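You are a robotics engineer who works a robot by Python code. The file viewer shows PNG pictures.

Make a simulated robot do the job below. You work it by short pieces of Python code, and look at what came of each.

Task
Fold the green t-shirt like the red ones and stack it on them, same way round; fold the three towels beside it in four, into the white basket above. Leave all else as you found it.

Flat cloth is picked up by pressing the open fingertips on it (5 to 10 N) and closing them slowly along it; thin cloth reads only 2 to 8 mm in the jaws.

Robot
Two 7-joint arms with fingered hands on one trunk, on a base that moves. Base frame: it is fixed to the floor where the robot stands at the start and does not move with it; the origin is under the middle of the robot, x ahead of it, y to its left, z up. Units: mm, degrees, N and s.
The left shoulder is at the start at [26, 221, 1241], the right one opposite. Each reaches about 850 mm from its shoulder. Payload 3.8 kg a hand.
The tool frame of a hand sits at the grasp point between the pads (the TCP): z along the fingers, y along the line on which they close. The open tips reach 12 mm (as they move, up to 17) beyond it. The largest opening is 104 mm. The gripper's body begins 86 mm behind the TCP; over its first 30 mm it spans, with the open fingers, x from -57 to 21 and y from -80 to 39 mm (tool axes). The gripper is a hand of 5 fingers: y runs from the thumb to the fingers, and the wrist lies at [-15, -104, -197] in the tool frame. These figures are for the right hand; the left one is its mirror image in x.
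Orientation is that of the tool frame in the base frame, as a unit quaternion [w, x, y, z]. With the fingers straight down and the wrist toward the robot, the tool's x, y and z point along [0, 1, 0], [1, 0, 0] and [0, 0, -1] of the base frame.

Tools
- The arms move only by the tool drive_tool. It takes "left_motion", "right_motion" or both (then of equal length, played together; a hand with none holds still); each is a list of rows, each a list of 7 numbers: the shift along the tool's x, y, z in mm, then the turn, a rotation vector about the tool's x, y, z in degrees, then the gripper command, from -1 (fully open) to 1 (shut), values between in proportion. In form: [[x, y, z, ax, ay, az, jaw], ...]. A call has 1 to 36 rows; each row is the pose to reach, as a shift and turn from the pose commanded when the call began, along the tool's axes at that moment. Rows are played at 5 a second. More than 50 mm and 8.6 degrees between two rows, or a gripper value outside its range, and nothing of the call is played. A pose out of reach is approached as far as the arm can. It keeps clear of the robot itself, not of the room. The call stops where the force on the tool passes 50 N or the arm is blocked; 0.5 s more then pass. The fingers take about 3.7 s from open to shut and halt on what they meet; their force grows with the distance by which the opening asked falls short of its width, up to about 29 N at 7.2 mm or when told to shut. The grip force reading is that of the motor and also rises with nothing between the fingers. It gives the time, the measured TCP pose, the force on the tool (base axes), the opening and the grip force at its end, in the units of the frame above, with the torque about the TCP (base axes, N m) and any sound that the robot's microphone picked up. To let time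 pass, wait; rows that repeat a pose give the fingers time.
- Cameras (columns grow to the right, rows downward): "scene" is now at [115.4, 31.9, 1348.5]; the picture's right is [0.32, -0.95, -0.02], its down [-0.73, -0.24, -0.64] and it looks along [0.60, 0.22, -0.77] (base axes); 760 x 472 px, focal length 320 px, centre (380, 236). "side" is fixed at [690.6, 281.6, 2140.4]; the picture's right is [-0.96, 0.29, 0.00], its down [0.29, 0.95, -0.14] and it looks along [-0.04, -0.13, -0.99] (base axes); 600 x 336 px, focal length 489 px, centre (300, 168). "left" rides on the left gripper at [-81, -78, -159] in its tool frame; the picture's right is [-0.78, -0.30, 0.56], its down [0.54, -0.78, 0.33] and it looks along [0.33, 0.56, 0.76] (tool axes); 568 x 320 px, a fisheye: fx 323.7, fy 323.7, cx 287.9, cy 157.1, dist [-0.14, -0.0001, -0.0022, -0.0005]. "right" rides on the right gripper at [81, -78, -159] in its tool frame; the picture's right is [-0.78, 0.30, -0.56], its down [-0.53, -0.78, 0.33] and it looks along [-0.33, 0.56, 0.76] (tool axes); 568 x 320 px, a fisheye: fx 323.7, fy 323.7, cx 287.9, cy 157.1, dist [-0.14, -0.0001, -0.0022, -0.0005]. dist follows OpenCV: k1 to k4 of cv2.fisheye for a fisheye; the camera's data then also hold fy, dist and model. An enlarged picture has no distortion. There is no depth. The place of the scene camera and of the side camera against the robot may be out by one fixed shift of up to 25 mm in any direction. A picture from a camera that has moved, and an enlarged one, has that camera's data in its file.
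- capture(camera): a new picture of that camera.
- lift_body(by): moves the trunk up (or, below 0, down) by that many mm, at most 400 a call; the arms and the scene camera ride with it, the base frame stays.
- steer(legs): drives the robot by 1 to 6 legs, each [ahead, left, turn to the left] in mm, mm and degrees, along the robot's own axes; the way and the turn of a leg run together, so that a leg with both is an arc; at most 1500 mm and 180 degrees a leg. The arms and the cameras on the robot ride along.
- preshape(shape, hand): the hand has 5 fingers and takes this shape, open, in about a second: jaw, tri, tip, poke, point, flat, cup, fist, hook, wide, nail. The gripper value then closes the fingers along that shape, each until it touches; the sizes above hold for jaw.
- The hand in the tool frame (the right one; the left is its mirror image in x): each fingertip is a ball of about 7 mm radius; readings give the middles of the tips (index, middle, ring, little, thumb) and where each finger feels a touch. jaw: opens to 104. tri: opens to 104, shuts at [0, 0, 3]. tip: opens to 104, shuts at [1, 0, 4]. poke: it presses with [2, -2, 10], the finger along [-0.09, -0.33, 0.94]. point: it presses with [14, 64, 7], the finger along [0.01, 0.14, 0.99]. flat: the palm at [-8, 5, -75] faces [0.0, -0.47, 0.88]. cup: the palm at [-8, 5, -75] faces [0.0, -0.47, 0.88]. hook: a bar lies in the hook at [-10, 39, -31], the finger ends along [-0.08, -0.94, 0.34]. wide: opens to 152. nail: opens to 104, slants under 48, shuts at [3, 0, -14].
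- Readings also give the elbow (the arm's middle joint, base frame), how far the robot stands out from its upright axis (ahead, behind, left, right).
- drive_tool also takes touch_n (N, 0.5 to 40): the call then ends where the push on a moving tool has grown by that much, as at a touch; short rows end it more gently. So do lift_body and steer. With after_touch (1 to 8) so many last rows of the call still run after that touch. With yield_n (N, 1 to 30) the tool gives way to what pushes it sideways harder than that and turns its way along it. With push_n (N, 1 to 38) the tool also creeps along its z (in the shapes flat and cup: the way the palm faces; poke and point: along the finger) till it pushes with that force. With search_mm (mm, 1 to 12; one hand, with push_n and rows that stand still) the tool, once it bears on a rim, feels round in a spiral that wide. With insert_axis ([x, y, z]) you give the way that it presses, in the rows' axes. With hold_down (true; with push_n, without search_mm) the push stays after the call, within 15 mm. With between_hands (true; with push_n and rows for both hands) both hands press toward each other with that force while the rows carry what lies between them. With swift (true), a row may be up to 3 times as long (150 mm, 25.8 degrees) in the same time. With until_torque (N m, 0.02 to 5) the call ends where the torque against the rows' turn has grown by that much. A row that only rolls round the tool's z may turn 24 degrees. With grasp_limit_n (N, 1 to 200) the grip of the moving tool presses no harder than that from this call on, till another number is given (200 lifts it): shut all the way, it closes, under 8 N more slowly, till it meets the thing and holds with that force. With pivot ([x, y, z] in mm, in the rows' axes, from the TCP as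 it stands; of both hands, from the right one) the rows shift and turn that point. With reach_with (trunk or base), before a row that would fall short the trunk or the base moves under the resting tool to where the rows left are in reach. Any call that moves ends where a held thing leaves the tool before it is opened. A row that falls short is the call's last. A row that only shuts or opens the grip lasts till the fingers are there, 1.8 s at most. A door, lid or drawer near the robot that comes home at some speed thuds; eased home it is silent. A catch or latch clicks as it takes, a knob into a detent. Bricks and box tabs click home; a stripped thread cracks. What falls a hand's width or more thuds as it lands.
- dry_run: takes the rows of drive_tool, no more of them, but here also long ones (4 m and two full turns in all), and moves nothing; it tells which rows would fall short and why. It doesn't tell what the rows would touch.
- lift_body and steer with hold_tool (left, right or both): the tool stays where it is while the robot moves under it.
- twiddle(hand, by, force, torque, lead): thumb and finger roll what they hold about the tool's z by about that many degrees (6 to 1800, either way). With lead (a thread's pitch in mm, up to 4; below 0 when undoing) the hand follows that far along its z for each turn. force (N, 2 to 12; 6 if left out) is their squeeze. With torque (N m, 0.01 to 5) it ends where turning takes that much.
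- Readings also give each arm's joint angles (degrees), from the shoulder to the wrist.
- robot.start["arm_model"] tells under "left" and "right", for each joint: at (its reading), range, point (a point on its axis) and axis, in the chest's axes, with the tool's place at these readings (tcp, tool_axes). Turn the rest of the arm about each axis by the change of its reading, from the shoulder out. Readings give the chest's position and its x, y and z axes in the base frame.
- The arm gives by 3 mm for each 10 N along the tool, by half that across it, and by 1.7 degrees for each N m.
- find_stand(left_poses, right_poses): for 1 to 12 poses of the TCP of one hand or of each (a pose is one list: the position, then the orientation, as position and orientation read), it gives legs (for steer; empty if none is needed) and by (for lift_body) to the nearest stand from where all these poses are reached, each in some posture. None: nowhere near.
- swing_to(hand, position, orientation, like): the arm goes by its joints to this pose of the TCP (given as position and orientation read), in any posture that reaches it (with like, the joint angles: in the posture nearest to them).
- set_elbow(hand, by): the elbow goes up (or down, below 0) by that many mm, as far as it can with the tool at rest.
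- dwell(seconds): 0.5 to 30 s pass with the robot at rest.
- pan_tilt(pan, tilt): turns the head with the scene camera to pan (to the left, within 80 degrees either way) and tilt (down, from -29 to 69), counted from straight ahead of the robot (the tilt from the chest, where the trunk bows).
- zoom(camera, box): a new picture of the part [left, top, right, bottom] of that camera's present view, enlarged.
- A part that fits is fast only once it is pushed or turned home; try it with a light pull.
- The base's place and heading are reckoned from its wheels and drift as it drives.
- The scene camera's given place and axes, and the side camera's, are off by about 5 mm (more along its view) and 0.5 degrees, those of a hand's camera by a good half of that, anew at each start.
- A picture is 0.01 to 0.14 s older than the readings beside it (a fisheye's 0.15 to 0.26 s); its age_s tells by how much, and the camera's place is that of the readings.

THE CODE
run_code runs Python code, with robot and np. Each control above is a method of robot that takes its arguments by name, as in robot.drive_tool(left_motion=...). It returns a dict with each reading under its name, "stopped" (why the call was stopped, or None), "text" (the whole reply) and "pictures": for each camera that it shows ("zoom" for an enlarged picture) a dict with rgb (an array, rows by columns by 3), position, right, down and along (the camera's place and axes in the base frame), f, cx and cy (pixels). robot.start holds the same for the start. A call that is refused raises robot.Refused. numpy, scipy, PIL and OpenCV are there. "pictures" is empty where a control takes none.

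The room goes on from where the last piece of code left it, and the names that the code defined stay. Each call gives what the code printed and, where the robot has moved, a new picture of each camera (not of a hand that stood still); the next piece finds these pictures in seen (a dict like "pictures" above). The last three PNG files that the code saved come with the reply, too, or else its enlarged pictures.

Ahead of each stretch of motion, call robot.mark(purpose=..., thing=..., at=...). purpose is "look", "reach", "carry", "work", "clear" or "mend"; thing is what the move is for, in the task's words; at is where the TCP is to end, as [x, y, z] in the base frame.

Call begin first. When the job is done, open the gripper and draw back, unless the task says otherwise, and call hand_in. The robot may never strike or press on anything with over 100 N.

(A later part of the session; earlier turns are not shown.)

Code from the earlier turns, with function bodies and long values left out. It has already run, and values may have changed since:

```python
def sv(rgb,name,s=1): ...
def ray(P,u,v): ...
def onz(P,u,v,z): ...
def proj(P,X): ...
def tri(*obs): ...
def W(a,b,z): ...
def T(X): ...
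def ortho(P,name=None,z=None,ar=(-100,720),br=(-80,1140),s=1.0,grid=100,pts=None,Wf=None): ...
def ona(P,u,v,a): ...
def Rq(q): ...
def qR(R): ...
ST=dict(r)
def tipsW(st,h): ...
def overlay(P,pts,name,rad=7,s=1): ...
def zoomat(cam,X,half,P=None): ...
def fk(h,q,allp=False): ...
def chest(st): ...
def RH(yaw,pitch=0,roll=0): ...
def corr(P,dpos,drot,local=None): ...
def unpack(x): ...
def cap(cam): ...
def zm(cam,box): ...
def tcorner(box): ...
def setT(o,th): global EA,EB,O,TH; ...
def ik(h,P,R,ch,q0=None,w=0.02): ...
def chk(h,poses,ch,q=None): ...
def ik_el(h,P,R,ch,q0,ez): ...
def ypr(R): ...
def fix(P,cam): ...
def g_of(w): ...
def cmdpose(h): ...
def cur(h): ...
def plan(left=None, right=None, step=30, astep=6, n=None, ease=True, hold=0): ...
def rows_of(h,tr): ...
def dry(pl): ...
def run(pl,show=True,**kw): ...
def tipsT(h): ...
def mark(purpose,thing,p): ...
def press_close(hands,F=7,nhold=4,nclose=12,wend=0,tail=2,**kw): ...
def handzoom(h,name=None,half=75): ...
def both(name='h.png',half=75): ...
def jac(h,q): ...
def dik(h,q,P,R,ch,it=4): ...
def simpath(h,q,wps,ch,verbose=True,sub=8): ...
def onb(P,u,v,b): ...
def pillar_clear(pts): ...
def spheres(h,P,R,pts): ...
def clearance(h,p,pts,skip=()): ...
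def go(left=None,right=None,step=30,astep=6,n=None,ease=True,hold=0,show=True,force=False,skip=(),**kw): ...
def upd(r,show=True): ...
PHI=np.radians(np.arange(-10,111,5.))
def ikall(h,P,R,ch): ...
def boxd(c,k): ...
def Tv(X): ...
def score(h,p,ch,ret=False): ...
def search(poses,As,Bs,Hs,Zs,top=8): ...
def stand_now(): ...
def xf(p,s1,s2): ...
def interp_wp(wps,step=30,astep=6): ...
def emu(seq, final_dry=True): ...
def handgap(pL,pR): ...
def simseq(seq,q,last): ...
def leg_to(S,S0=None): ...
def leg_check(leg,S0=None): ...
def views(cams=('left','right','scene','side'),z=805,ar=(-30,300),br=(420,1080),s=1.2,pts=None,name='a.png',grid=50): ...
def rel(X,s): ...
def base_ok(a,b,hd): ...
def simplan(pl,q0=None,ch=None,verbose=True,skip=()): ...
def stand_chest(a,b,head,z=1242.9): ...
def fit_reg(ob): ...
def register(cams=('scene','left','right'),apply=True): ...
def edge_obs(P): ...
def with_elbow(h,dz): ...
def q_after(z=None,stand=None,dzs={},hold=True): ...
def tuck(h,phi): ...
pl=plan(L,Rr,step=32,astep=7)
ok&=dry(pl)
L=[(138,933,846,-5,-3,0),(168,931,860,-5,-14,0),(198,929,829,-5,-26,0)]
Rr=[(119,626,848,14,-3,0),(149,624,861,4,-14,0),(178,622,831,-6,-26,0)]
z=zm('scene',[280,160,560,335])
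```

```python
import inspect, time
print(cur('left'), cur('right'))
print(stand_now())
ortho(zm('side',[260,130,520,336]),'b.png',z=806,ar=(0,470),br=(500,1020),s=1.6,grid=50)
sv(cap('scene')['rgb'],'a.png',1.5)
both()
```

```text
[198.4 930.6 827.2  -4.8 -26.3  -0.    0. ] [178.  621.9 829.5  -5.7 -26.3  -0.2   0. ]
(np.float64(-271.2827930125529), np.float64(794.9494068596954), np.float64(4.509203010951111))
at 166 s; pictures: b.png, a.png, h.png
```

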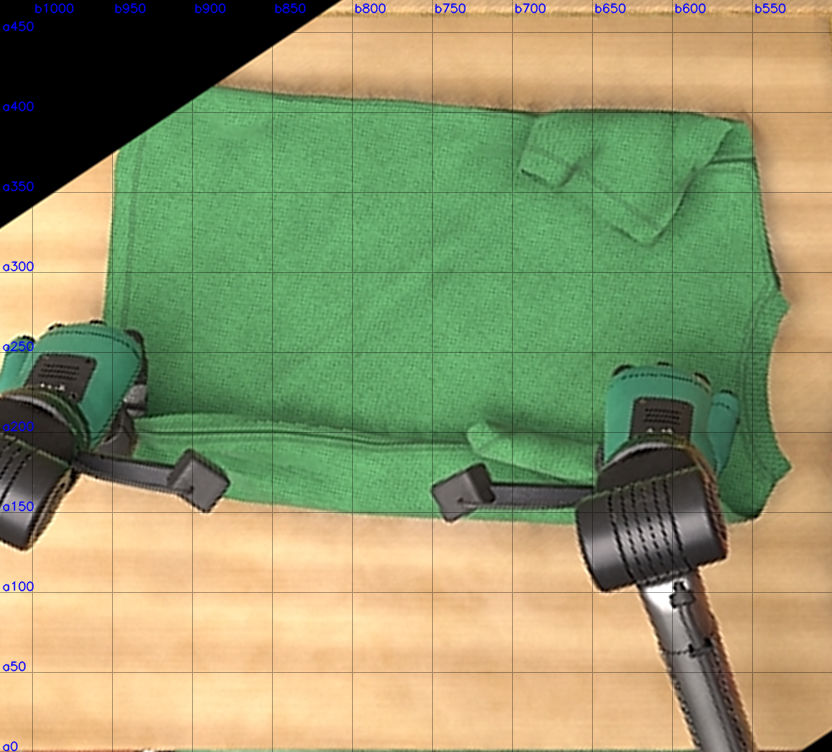

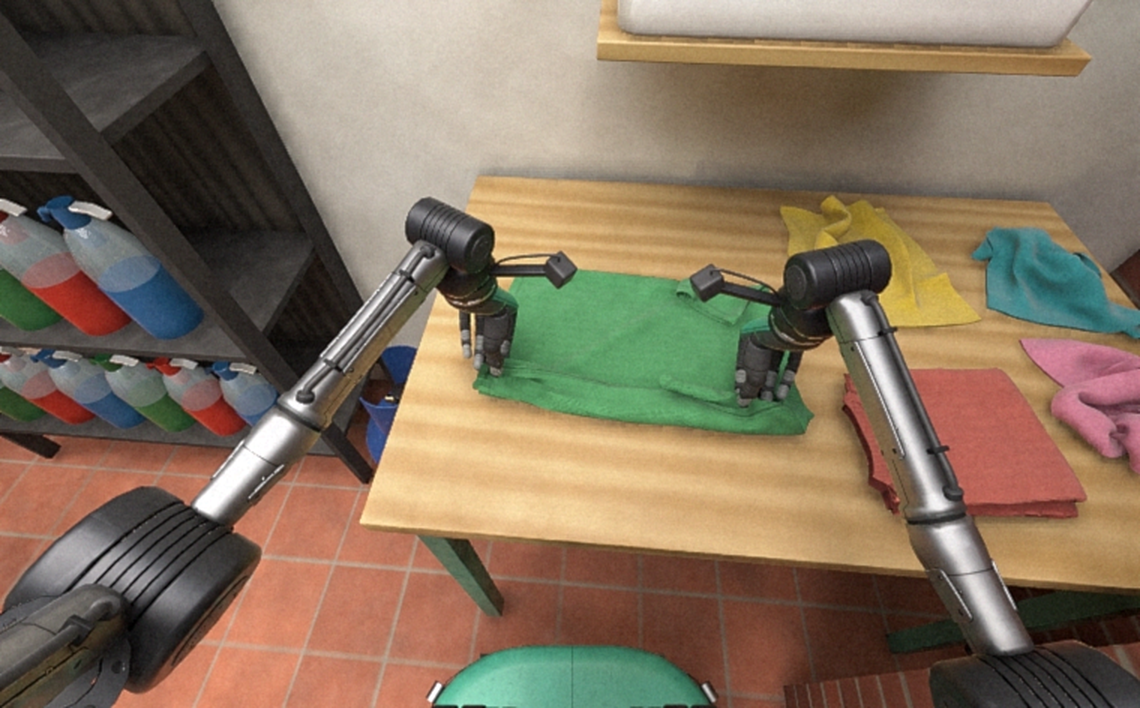

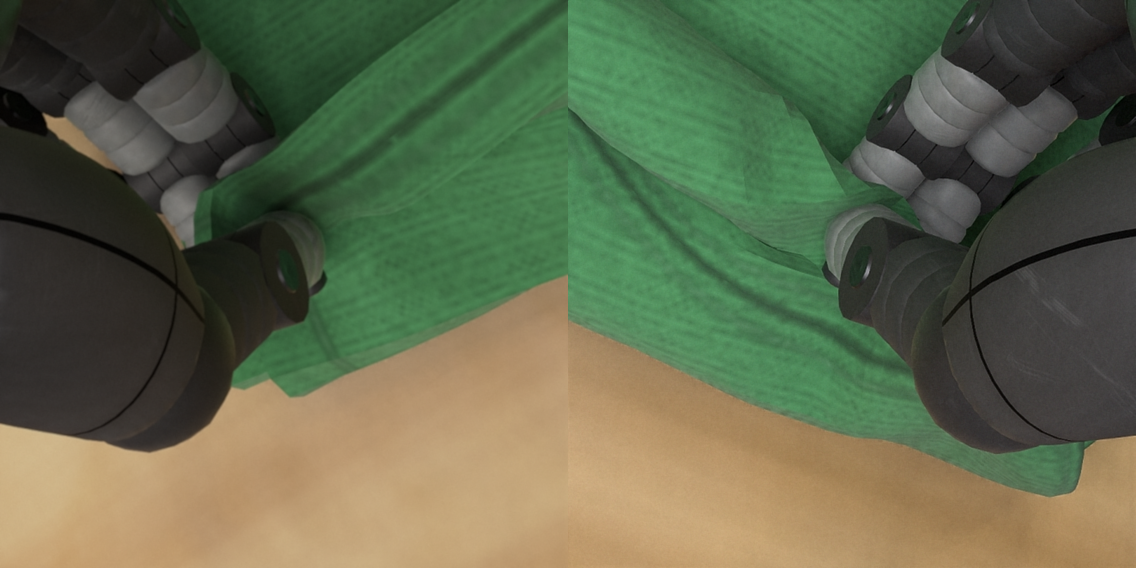

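```python
mark('work','green t-shirt',(205,930,826))
go([(205,930,826,-5,-26,0,0)],[(186,621,828,-6,-26,0,0)],n=2,show=False)
mark('clear','green t-shirt',(250,927,870))
L=[(208,930,827,-5,-26,0,16),(214,929,828,-5,-26,0,32),(232,928,836,-5,-22,0,34),(262,927,872,-3,-12,0,36)]
R=[(189,621,829,-6,-26,0,16),(195,620,830,-6,-26,0,32),(213,619,838,-6,-22,0,34),(245,618,872,-4,-12,0,36)]
pl=plan(L,R,30,6,14,False,0)
print(np.round(pl['left'],1))
```

```text
sim l err 0 limit margin 22(j6) end q [ 34  13 -34  83  23 -92  21] elb [ -99 1078 1006] {'table': (28, 'hand0')}
sim r err 0 limit margin 15(j6) end q [ 16  13 -10  99  11 -99  22] elb [-130  520  969] {'table': (30, 'hand0'), 'red': (61, 'hand0')}
dry: 2 rows; every row is in reach
[[206.8 930.  826.8  -5.  -26.    0.   11.3]
 [210.1 929.7 827.3  -5.  -26.    0.   24. ]
 [214.8 928.9 828.2  -5.  -26.    0.   32.2]
 [220.5 928.5 830.1  -5.  -25.1   0.   33.1]
 [226.7 928.2 832.9  -5.  -23.5   0.   33.6]
 [232.1 928.  836.1  -5.  -22.    0.   34. ]
 [236.7 927.8 839.4  -5.  -20.7   0.   34.4]
 [241.2 927.6 843.   -4.8 -19.5   0.   34.7]
 [245.4 927.5 847.   -4.7 -18.2   0.   35.1]
 [249.4 927.3 851.3  -4.4 -17.    0.   35.4]
 [253.1 927.2 855.9  -4.1 -15.7   0.   35.6]
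 [256.5 927.1 860.9  -3.8 -14.5   0.   35.8]
 [259.5 927.  866.3  -3.4 -13.2   0.   36. ]
 [262.  927.  872.   -3.  -12.    0.   36. ]]
at 167 s; pictures: scene, right, left, side
```

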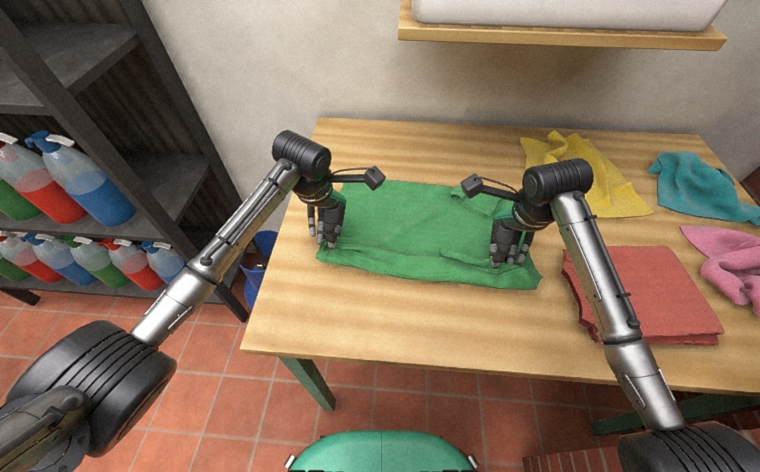

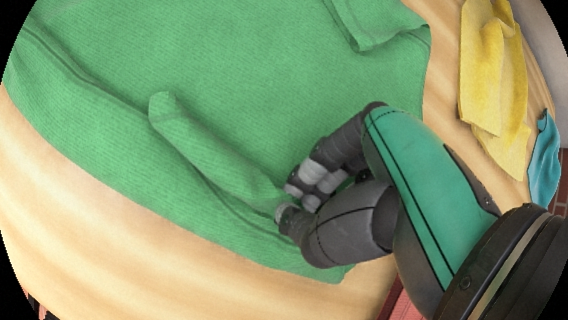

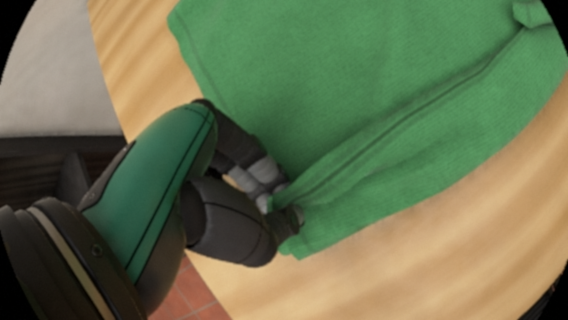

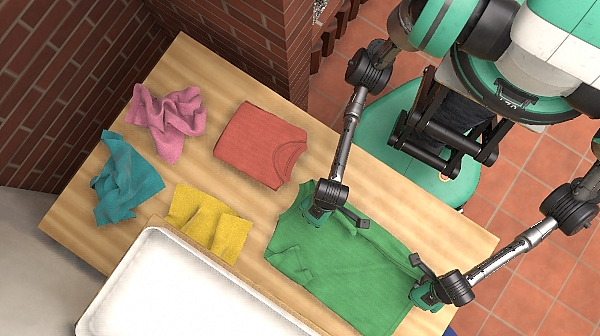

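```python
def rel_plan(h,wps,ns):
    # piecewise-linear plan with given row counts
    c=cur(h).copy(); tr=[]
    for w,n in zip(wps,ns):
        w=np.array(w,float)
        for i in range(1,n+1): tr.append(c+(w-c)*i/n)
        c=w
    return np.array(tr)
def gon(L=None,R=None,ns=None,skip=(),force=False,show=True,**kw):
    pl={}
    if L is not None: pl['left']=rel_plan('left',L,ns)
    if R is not None: pl['right']=rel_plan('right',R,ns)
    ok,_=simplan(pl,skip=skip)
    if not ok and not force: raise RuntimeError('too near the room')
    if not dry(pl) and not force: raise RuntimeError('not in reach')
    return run(pl,show,**kw)
L=[(213,929,828,-5,-26,0,32),(232,928,835,-5,-22,0,34),(262,927,862,-3,-14,0,36),(300,927,880,-2,-6,0,36)]
R=[(194,620,830,-6,-26,0,32),(213,619,837,-6,-22,0,34),(245,618,864,-4,-14,0,36),(283,618,882,-2,-6,0,36)]
r=gon(L,R,[7,2,2,2])
ortho(zm('side',[260,130,520,336]),'b.png',z=806,ar=(0,470),br=(500,1020),s=1.6,grid=50)
sv(zm('scene',[290,150,570,324])['rgb'],'a.png',1.3)
```

```text
sim l err 0 limit margin 23(j6) end q [ 39  12 -33  81  16 -78  24] elb [ -78 1074 1021] {'table': (29, 'hand0')}
sim r err 0 limit margin 15(j6) end q [ 23  15 -11  98   8 -84  19] elb [-99 516 983] {'table': (30, 'hand0'), 'red': (61, 'hand0')}
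dry: 13 rows; every row is in reach
t 170.2 stopped: None
  l T [300.5 927.3 879.9] ypr [-2.4 -6.5 -0.1] F [-0.2  0.1 -0.1] w 33.2 g 0.0 q [ 39  12 -32  81  16 -78  23] elb [ -77 1074 1021]
  r T [283.2 617.9 882.6] ypr [-2.1 -6.   0. ] F [-0.2  0.1  0.2] w 37.3 g 0.0 q [ 23  14 -11  98   8 -85  19] elb [-99 517 983]
at 170 s; pictures: scene, right, left, side, b.png, a.png
```

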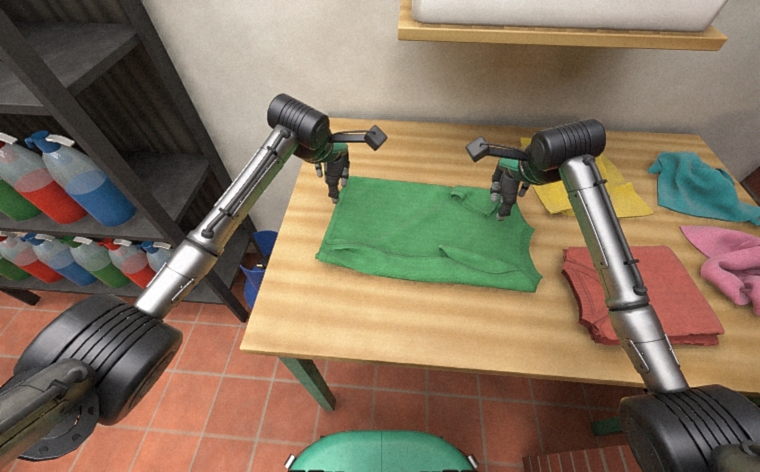

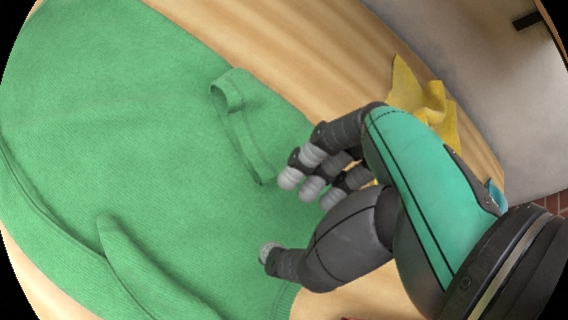

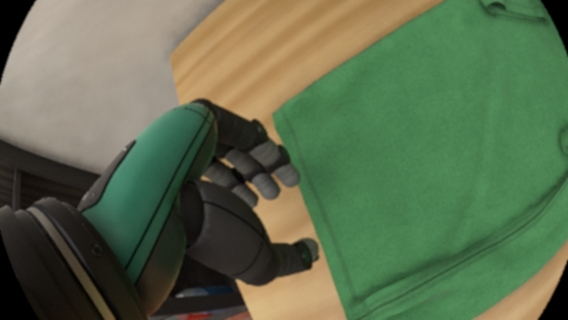

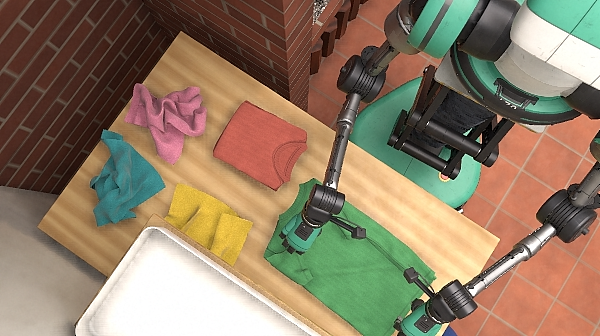

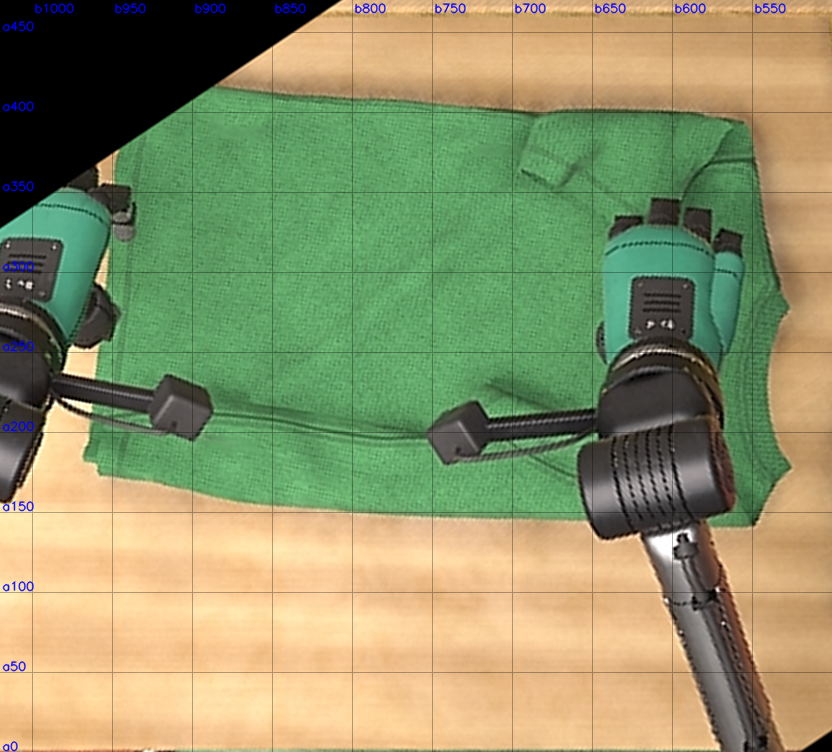

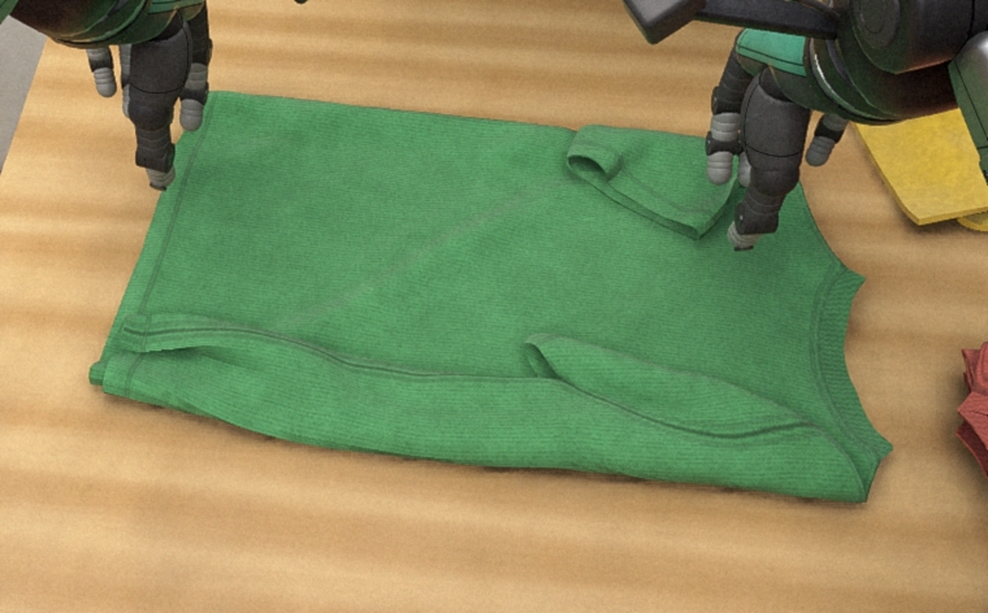

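```python
views(('left','right'),z=805,ar=(120,470),br=(500,1020),s=1.4,name='a.png')
```

```text
at 170 s; pictures: a.png
```

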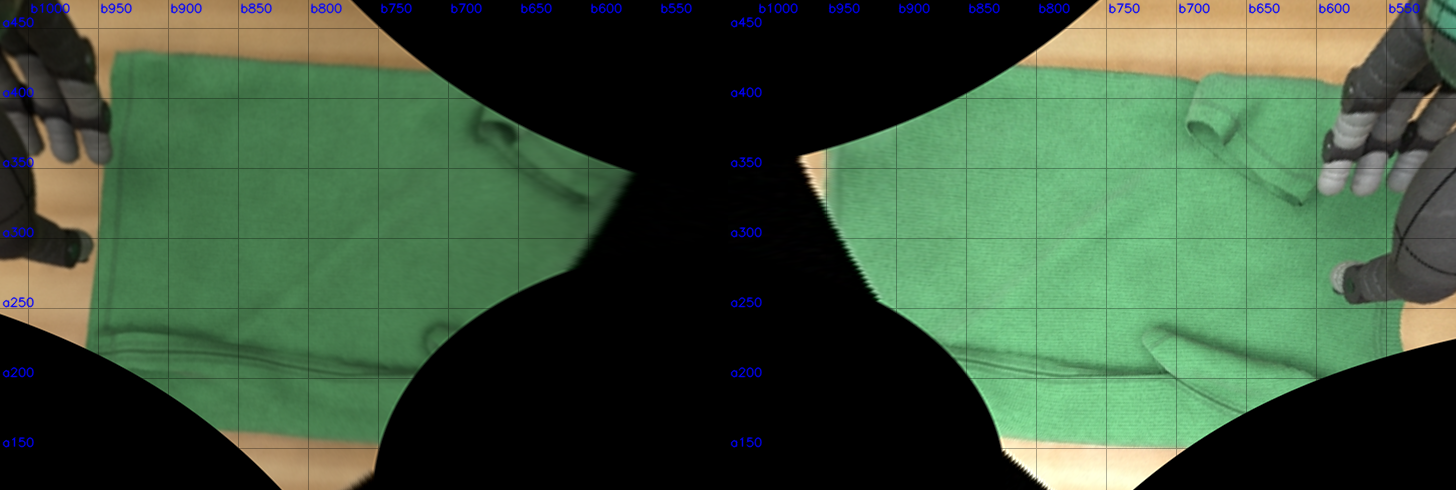

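```python
mark('reach','green t-shirt',(406,920,820))
L=[(375,922,868,-4,0,0,36),(405,920,845,-4.5,1.5,0,36),(406,920,824,-4.5,1.5,0,36)]
R=[(358,614,872,-4,0,0,36),(387,612,850,-4.5,1.5,0,36),(388,612,828,-4.5,1.5,0,36)]
r=go(L,R,step=22)
both()
ortho(zm('side',[260,130,520,336]),'b.png',z=810,ar=(100,470),br=(500,1020),s=1.6,grid=50)
print(tipsT('left'),tipsT('right'))
```

```text
sim l err 0 limit margin 22(j2) end q [ 55  -1 -33  36  16 -46  15] elb [ -18 1015 1080] {'table': (46, 'hand0')}
sim r err 0 limit margin 32(j6) end q [ 35  10 -13  67   4 -60  20] elb [ -45  542 1012] {'table': (50, 'hand0')}
dry: 8 rows; every row is in reach
t 172.9 stopped: None
  l T [405.9 921.  823.5] ypr [-4.4  1.6 -0.1] F [-0.2  0.2  0.4] w 33.2 g 0.1 q [ 56   1 -37  37  19 -46  16] elb [ -17 1021 1081]
  r T [387.4 611.1 827.5] ypr [-4.4  1.2  0.1] F [-0.1  0.2  0. ] w 37.3 g 0.1 q [ 36  13 -17  67   6 -60  22] elb [ -43  532 1016]
[[430.6 913.9 820.4]
 [432.1 930.2 820.4]
 [432.9 946.4 824.6]
 [435.5 962.  836.8]
 [380.1 921.9 819.5]] [[412.  615.1 823.8]
 [412.  597.7 823.8]
 [411.2 580.8 826.6]
 [410.5 566.  839.7]
 [360.9 612.5 825.6]]
at 173 s; pictures: scene, right, left, side, h.png, b.png
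```

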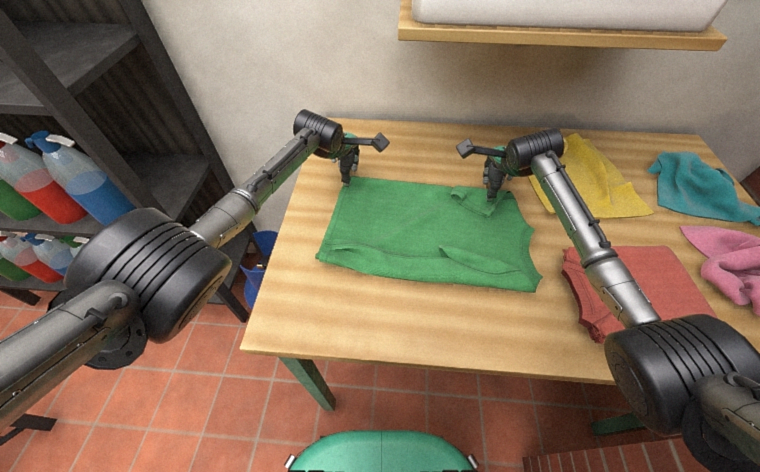

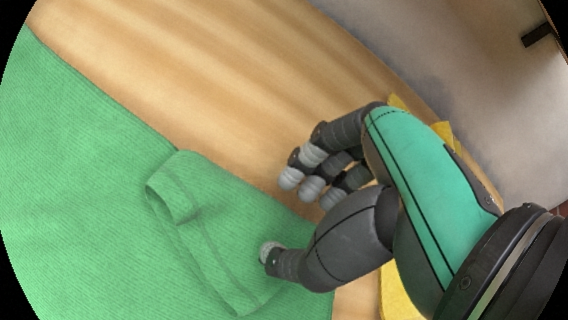

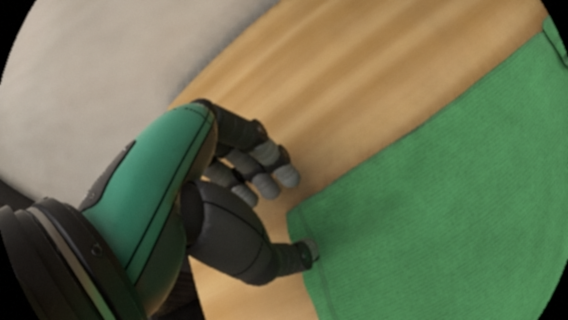

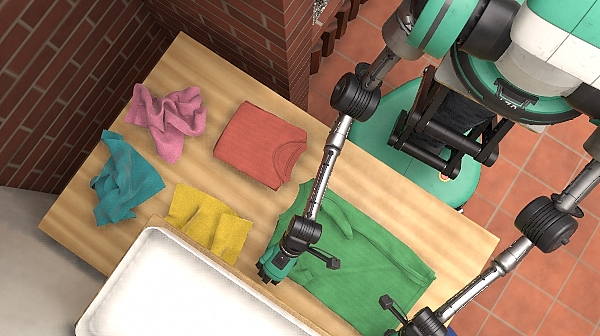

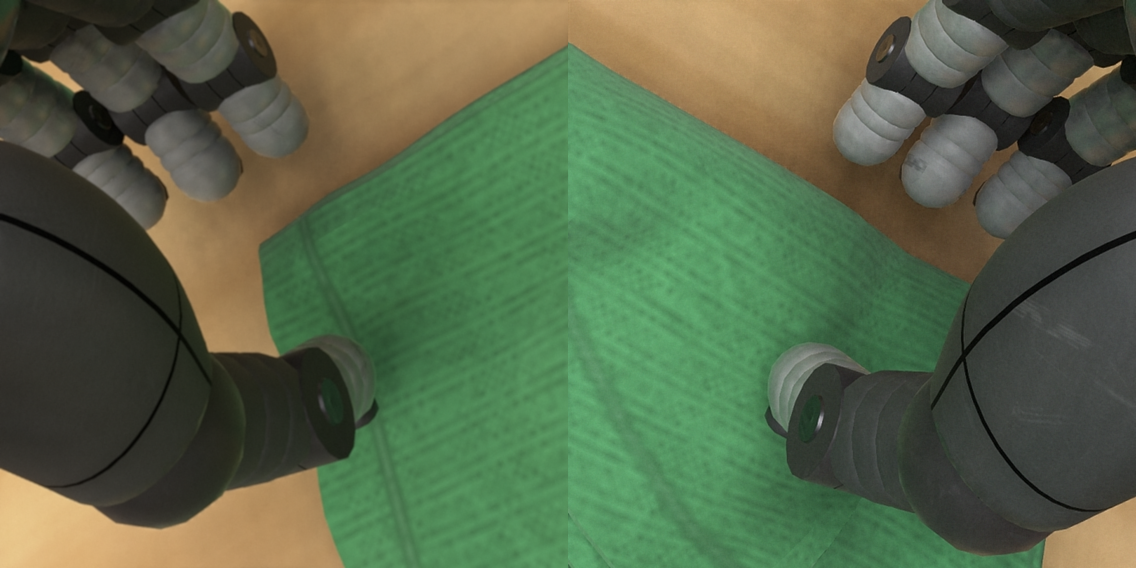

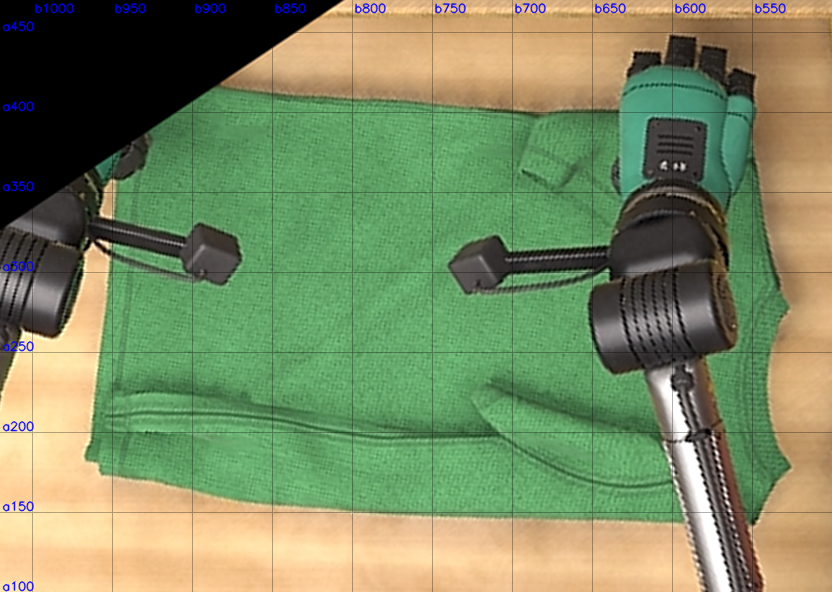

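```python
mark('work','green t-shirt',(408,920,811))
go([(409,920,818,-4.5,1.5,0,36)],[(390,612,820,-4.5,1.5,0,36)],n=1,show=False)
r=press_close(['left','right'],F=6,nhold=4,nclose=8,tail=1)
both()
ortho(zm('side',[260,130,520,336]),'b.png',z=810,ar=(100,470),br=(500,1020),s=1.6,grid=50)
```

```text
sim l err 0 limit margin 21(j2) end q [ 57  -1 -37  31  20 -43  15] elb [ -12 1012 1090] {'table': (40, 'hand0')}
sim r err 0 limit margin 35(j2) end q [ 37  13 -17  65   6 -58  22] elb [ -42  534 1017] {'table': (42, 'hand0')}
dry: 1 rows; every row is in reach
t 178.9 stopped: None
  l T [409.4 917.6 808.6] ypr [-4.5  2.2  0.1] F [-0.9 -1.2  5.6] w 3.8 g 28.5 q [ 58  -3 -37  27  20 -40  15] elb [  -9 1004 1094]
  r T [390.6 611.9 813.1] ypr [-4.4  2.1  0.2] F [-0.3  0.1  6.2] w 5.1 g 29.0 q [ 36  12 -17  63   6 -56  22] elb [ -43  536 1016]
   ['left_touch: [[-8.0, 10.2, 11.6], -, -, -, -]']
at 180 s; pictures: scene, right, left, side, h.png, b.png
```

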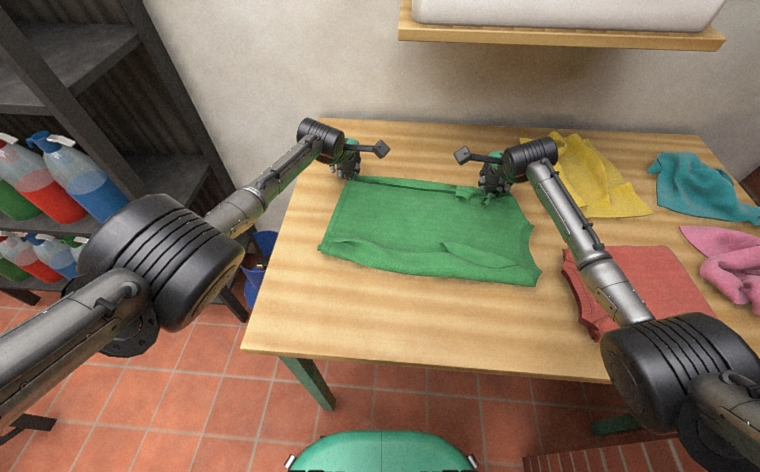

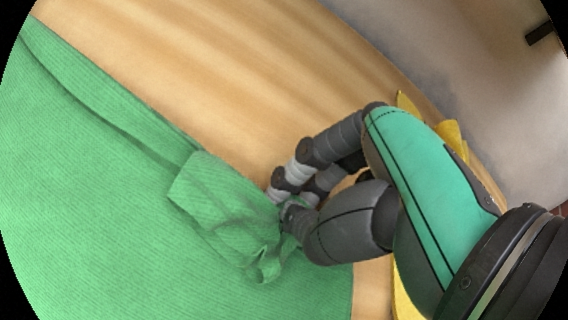

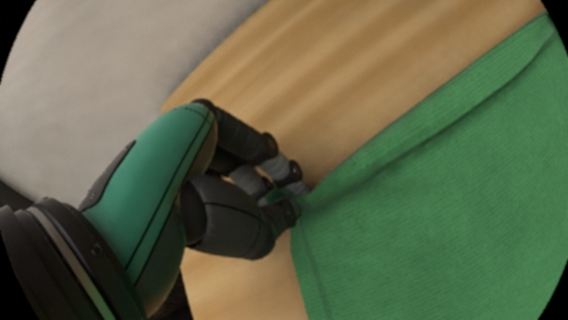

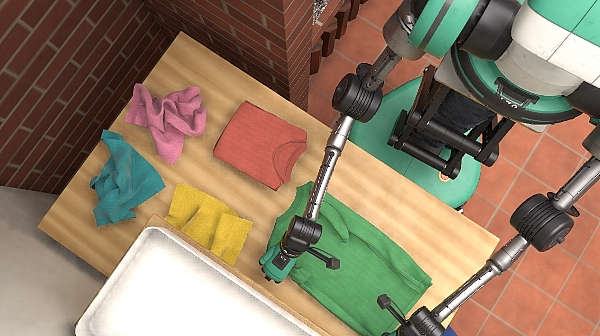

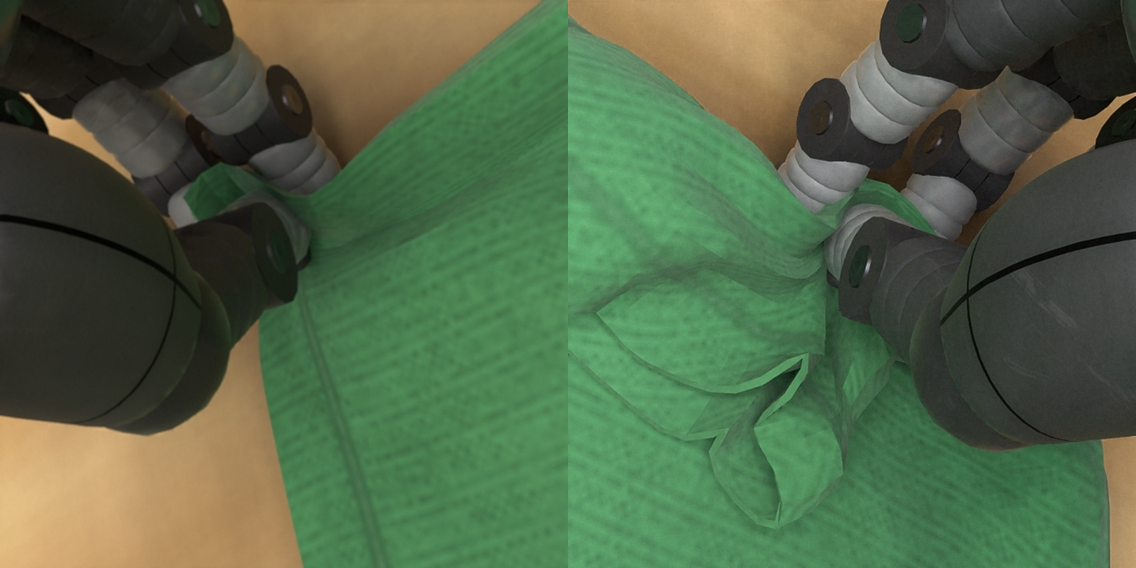

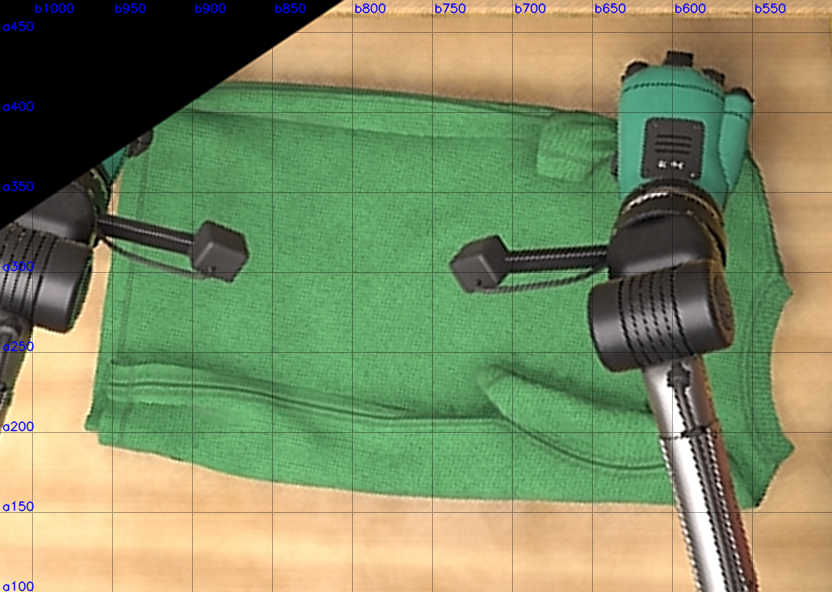

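```python
mark('work','green t-shirt',(330,926,827))
L=[(402,919,830,-5,6,0,0),(378,922,848,-5,14,0,0),(350,925,846,-5,22,0,0),(332,926,829,-5,26,0,0)]
R=[(382,613,836,-5,6,0,0),(352,616,858,-5,14,0,0),(316,620,853,-5,22,0,0),(295,621,832,-5,26,0,0)]
r=go(L,R,step=13)
both()
ortho(zm('side',[260,130,520,336]),'b.png',z=810,ar=(100,470),br=(500,1020),s=1.6,grid=50)
views(('left','right'),z=812,ar=(120,470),br=(500,1020),s=1.4,name='a.png')
```

```text
sim l err 0 limit margin 22(j2) end q [ 23  16 -34  82 -10 -34  38] elb [-148 1087  982] {'table': (36, 'hand0')}
sim r err 0 limit margin 35(j2) end q [  3  15 -15 100 -22 -42  42] elb [-195  508  957] {'table': (41, 'hand0')}
dry: 12 rows; every row is in reach
t 183.2 stopped: None
  l T [331.2 928.2 827.6] ypr [-4.7 25.6  0. ] F [-0.5  0.3  0.4] w 1.1 g 29.5 q [ 23  15 -34  83  -9 -35  37] elb [-149 1086  980]
  r T [294.8 622.5 830.1] ypr [-5.3 25.6 -0.4] F [-0.1  0.3  0.1] w 2.2 g 29.1 q [  3  14 -15 100 -23 -43  41] elb [-194  512  956]
at 184 s; pictures: scene, right, left, side, h.png, b.png, a.png
```

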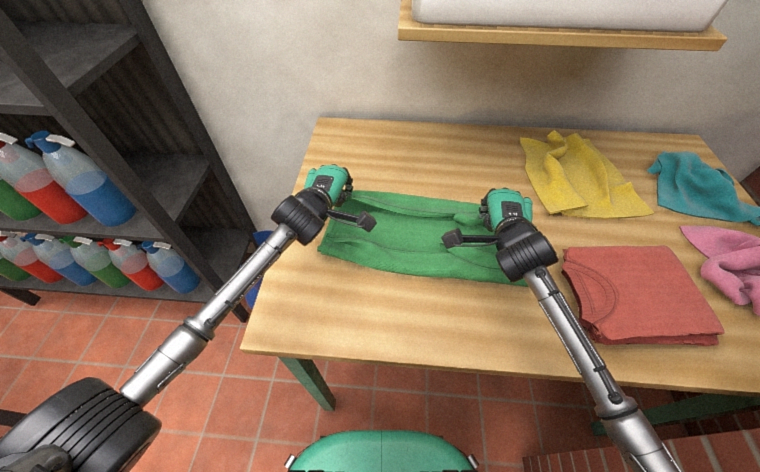

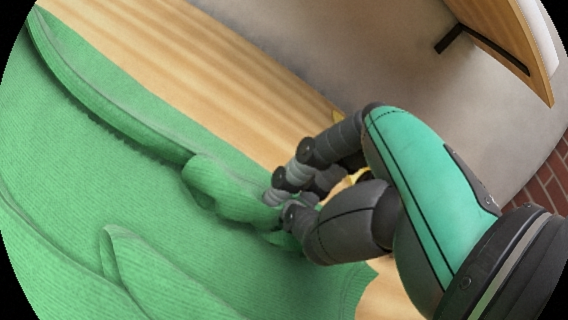

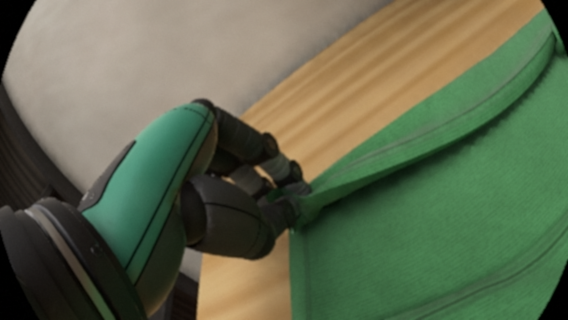

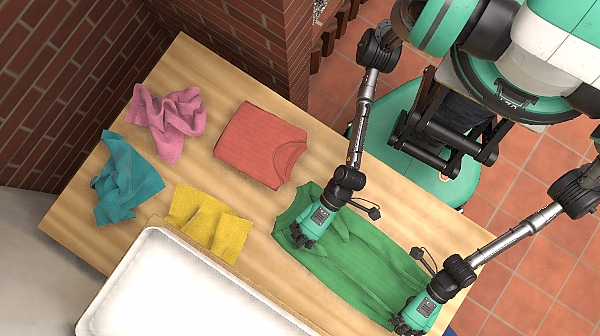

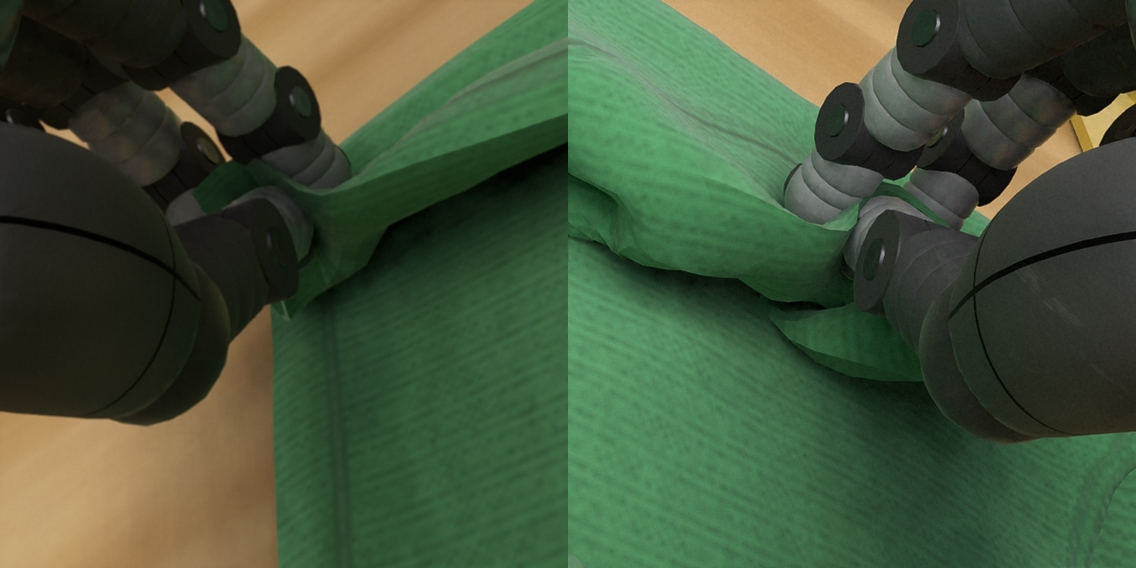

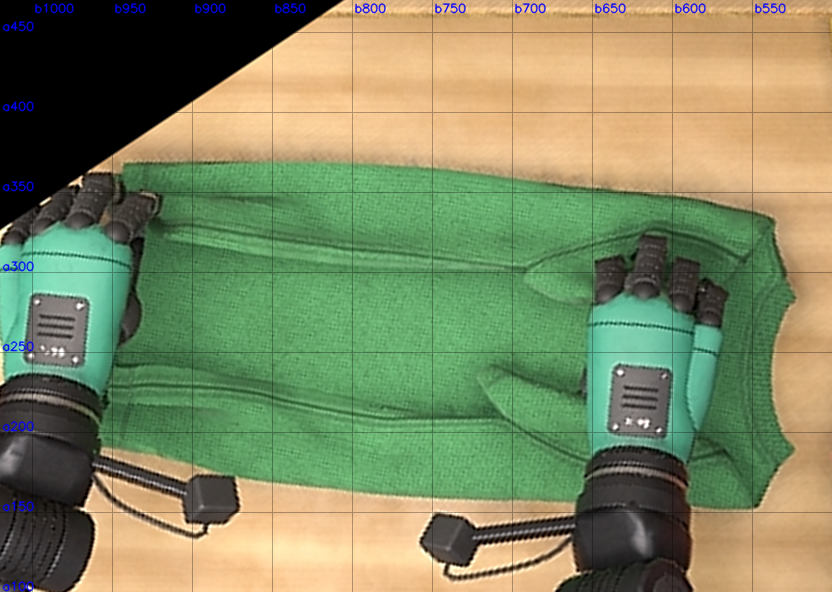

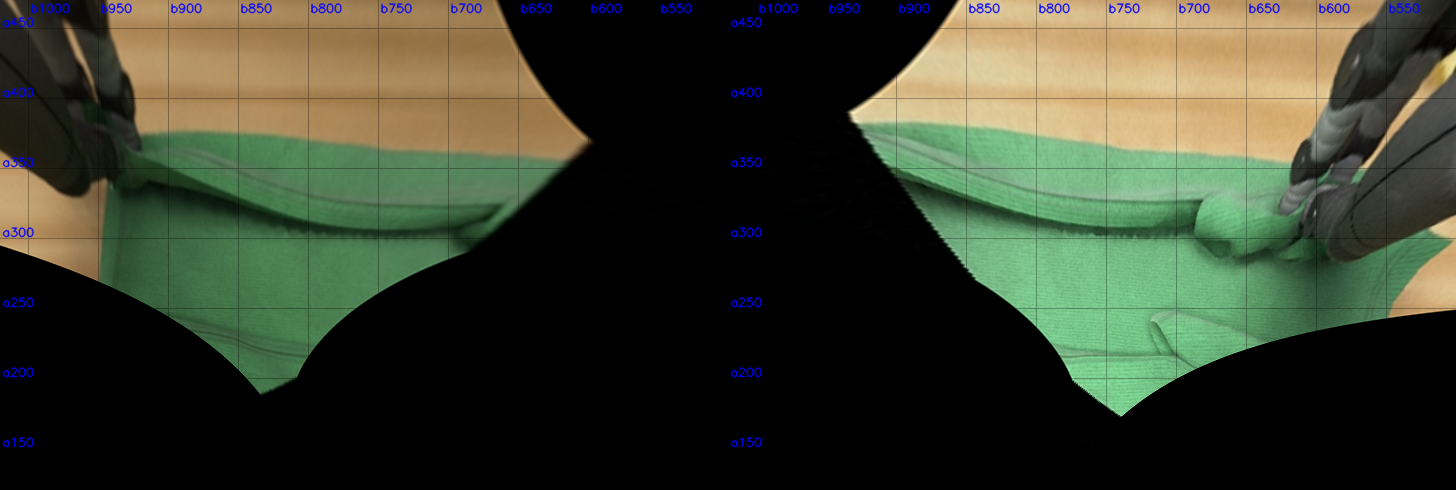

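```python
mark('work','green t-shirt',(310,933,828))
L=[(320,931,832,-5,26,0,0),(309,933,827,-5,27,0,0)]
R=[(279,621,836,-5,26,0,0),(264,621,832,-5,27,0,0)]
r=go(L,R,step=9)
ortho(zm('side',[260,130,520,336]),'b.png',z=810,ar=(100,470),br=(500,1020),s=1.6,grid=50)
both()
```

```text
sim l err 0 limit margin 38(j2) end q [ 18  17 -32  88 -12 -34  39] elb [-173 1095  973] {'table': (44, 'hand3')}
sim r err 0 limit margin 37(j4) end q [ -4  15 -14 106 -25 -41  43] elb [-227  506  955] {'table': (49, 'hand3')}
dry: 6 rows; every row is in reach
t 185.3 stopped: None
  l T [309.7 932.7 826.4] ypr [-5.3 27.   0.2] F [-0.4  0.6  0.1] w 1.1 g 28.5 q [ 18  18 -33  88 -12 -34  40] elb [-171 1098  974]
  r T [264.1 620.5 832.1] ypr [-4.9 26.8  0.3] F [0.1 0.1 0. ] w 2.2 g 29.2 q [ -4  16 -14 107 -25 -42  44] elb [-226  501  956]
at 185 s; pictures: scene, right, left, side, b.png, h.png
```

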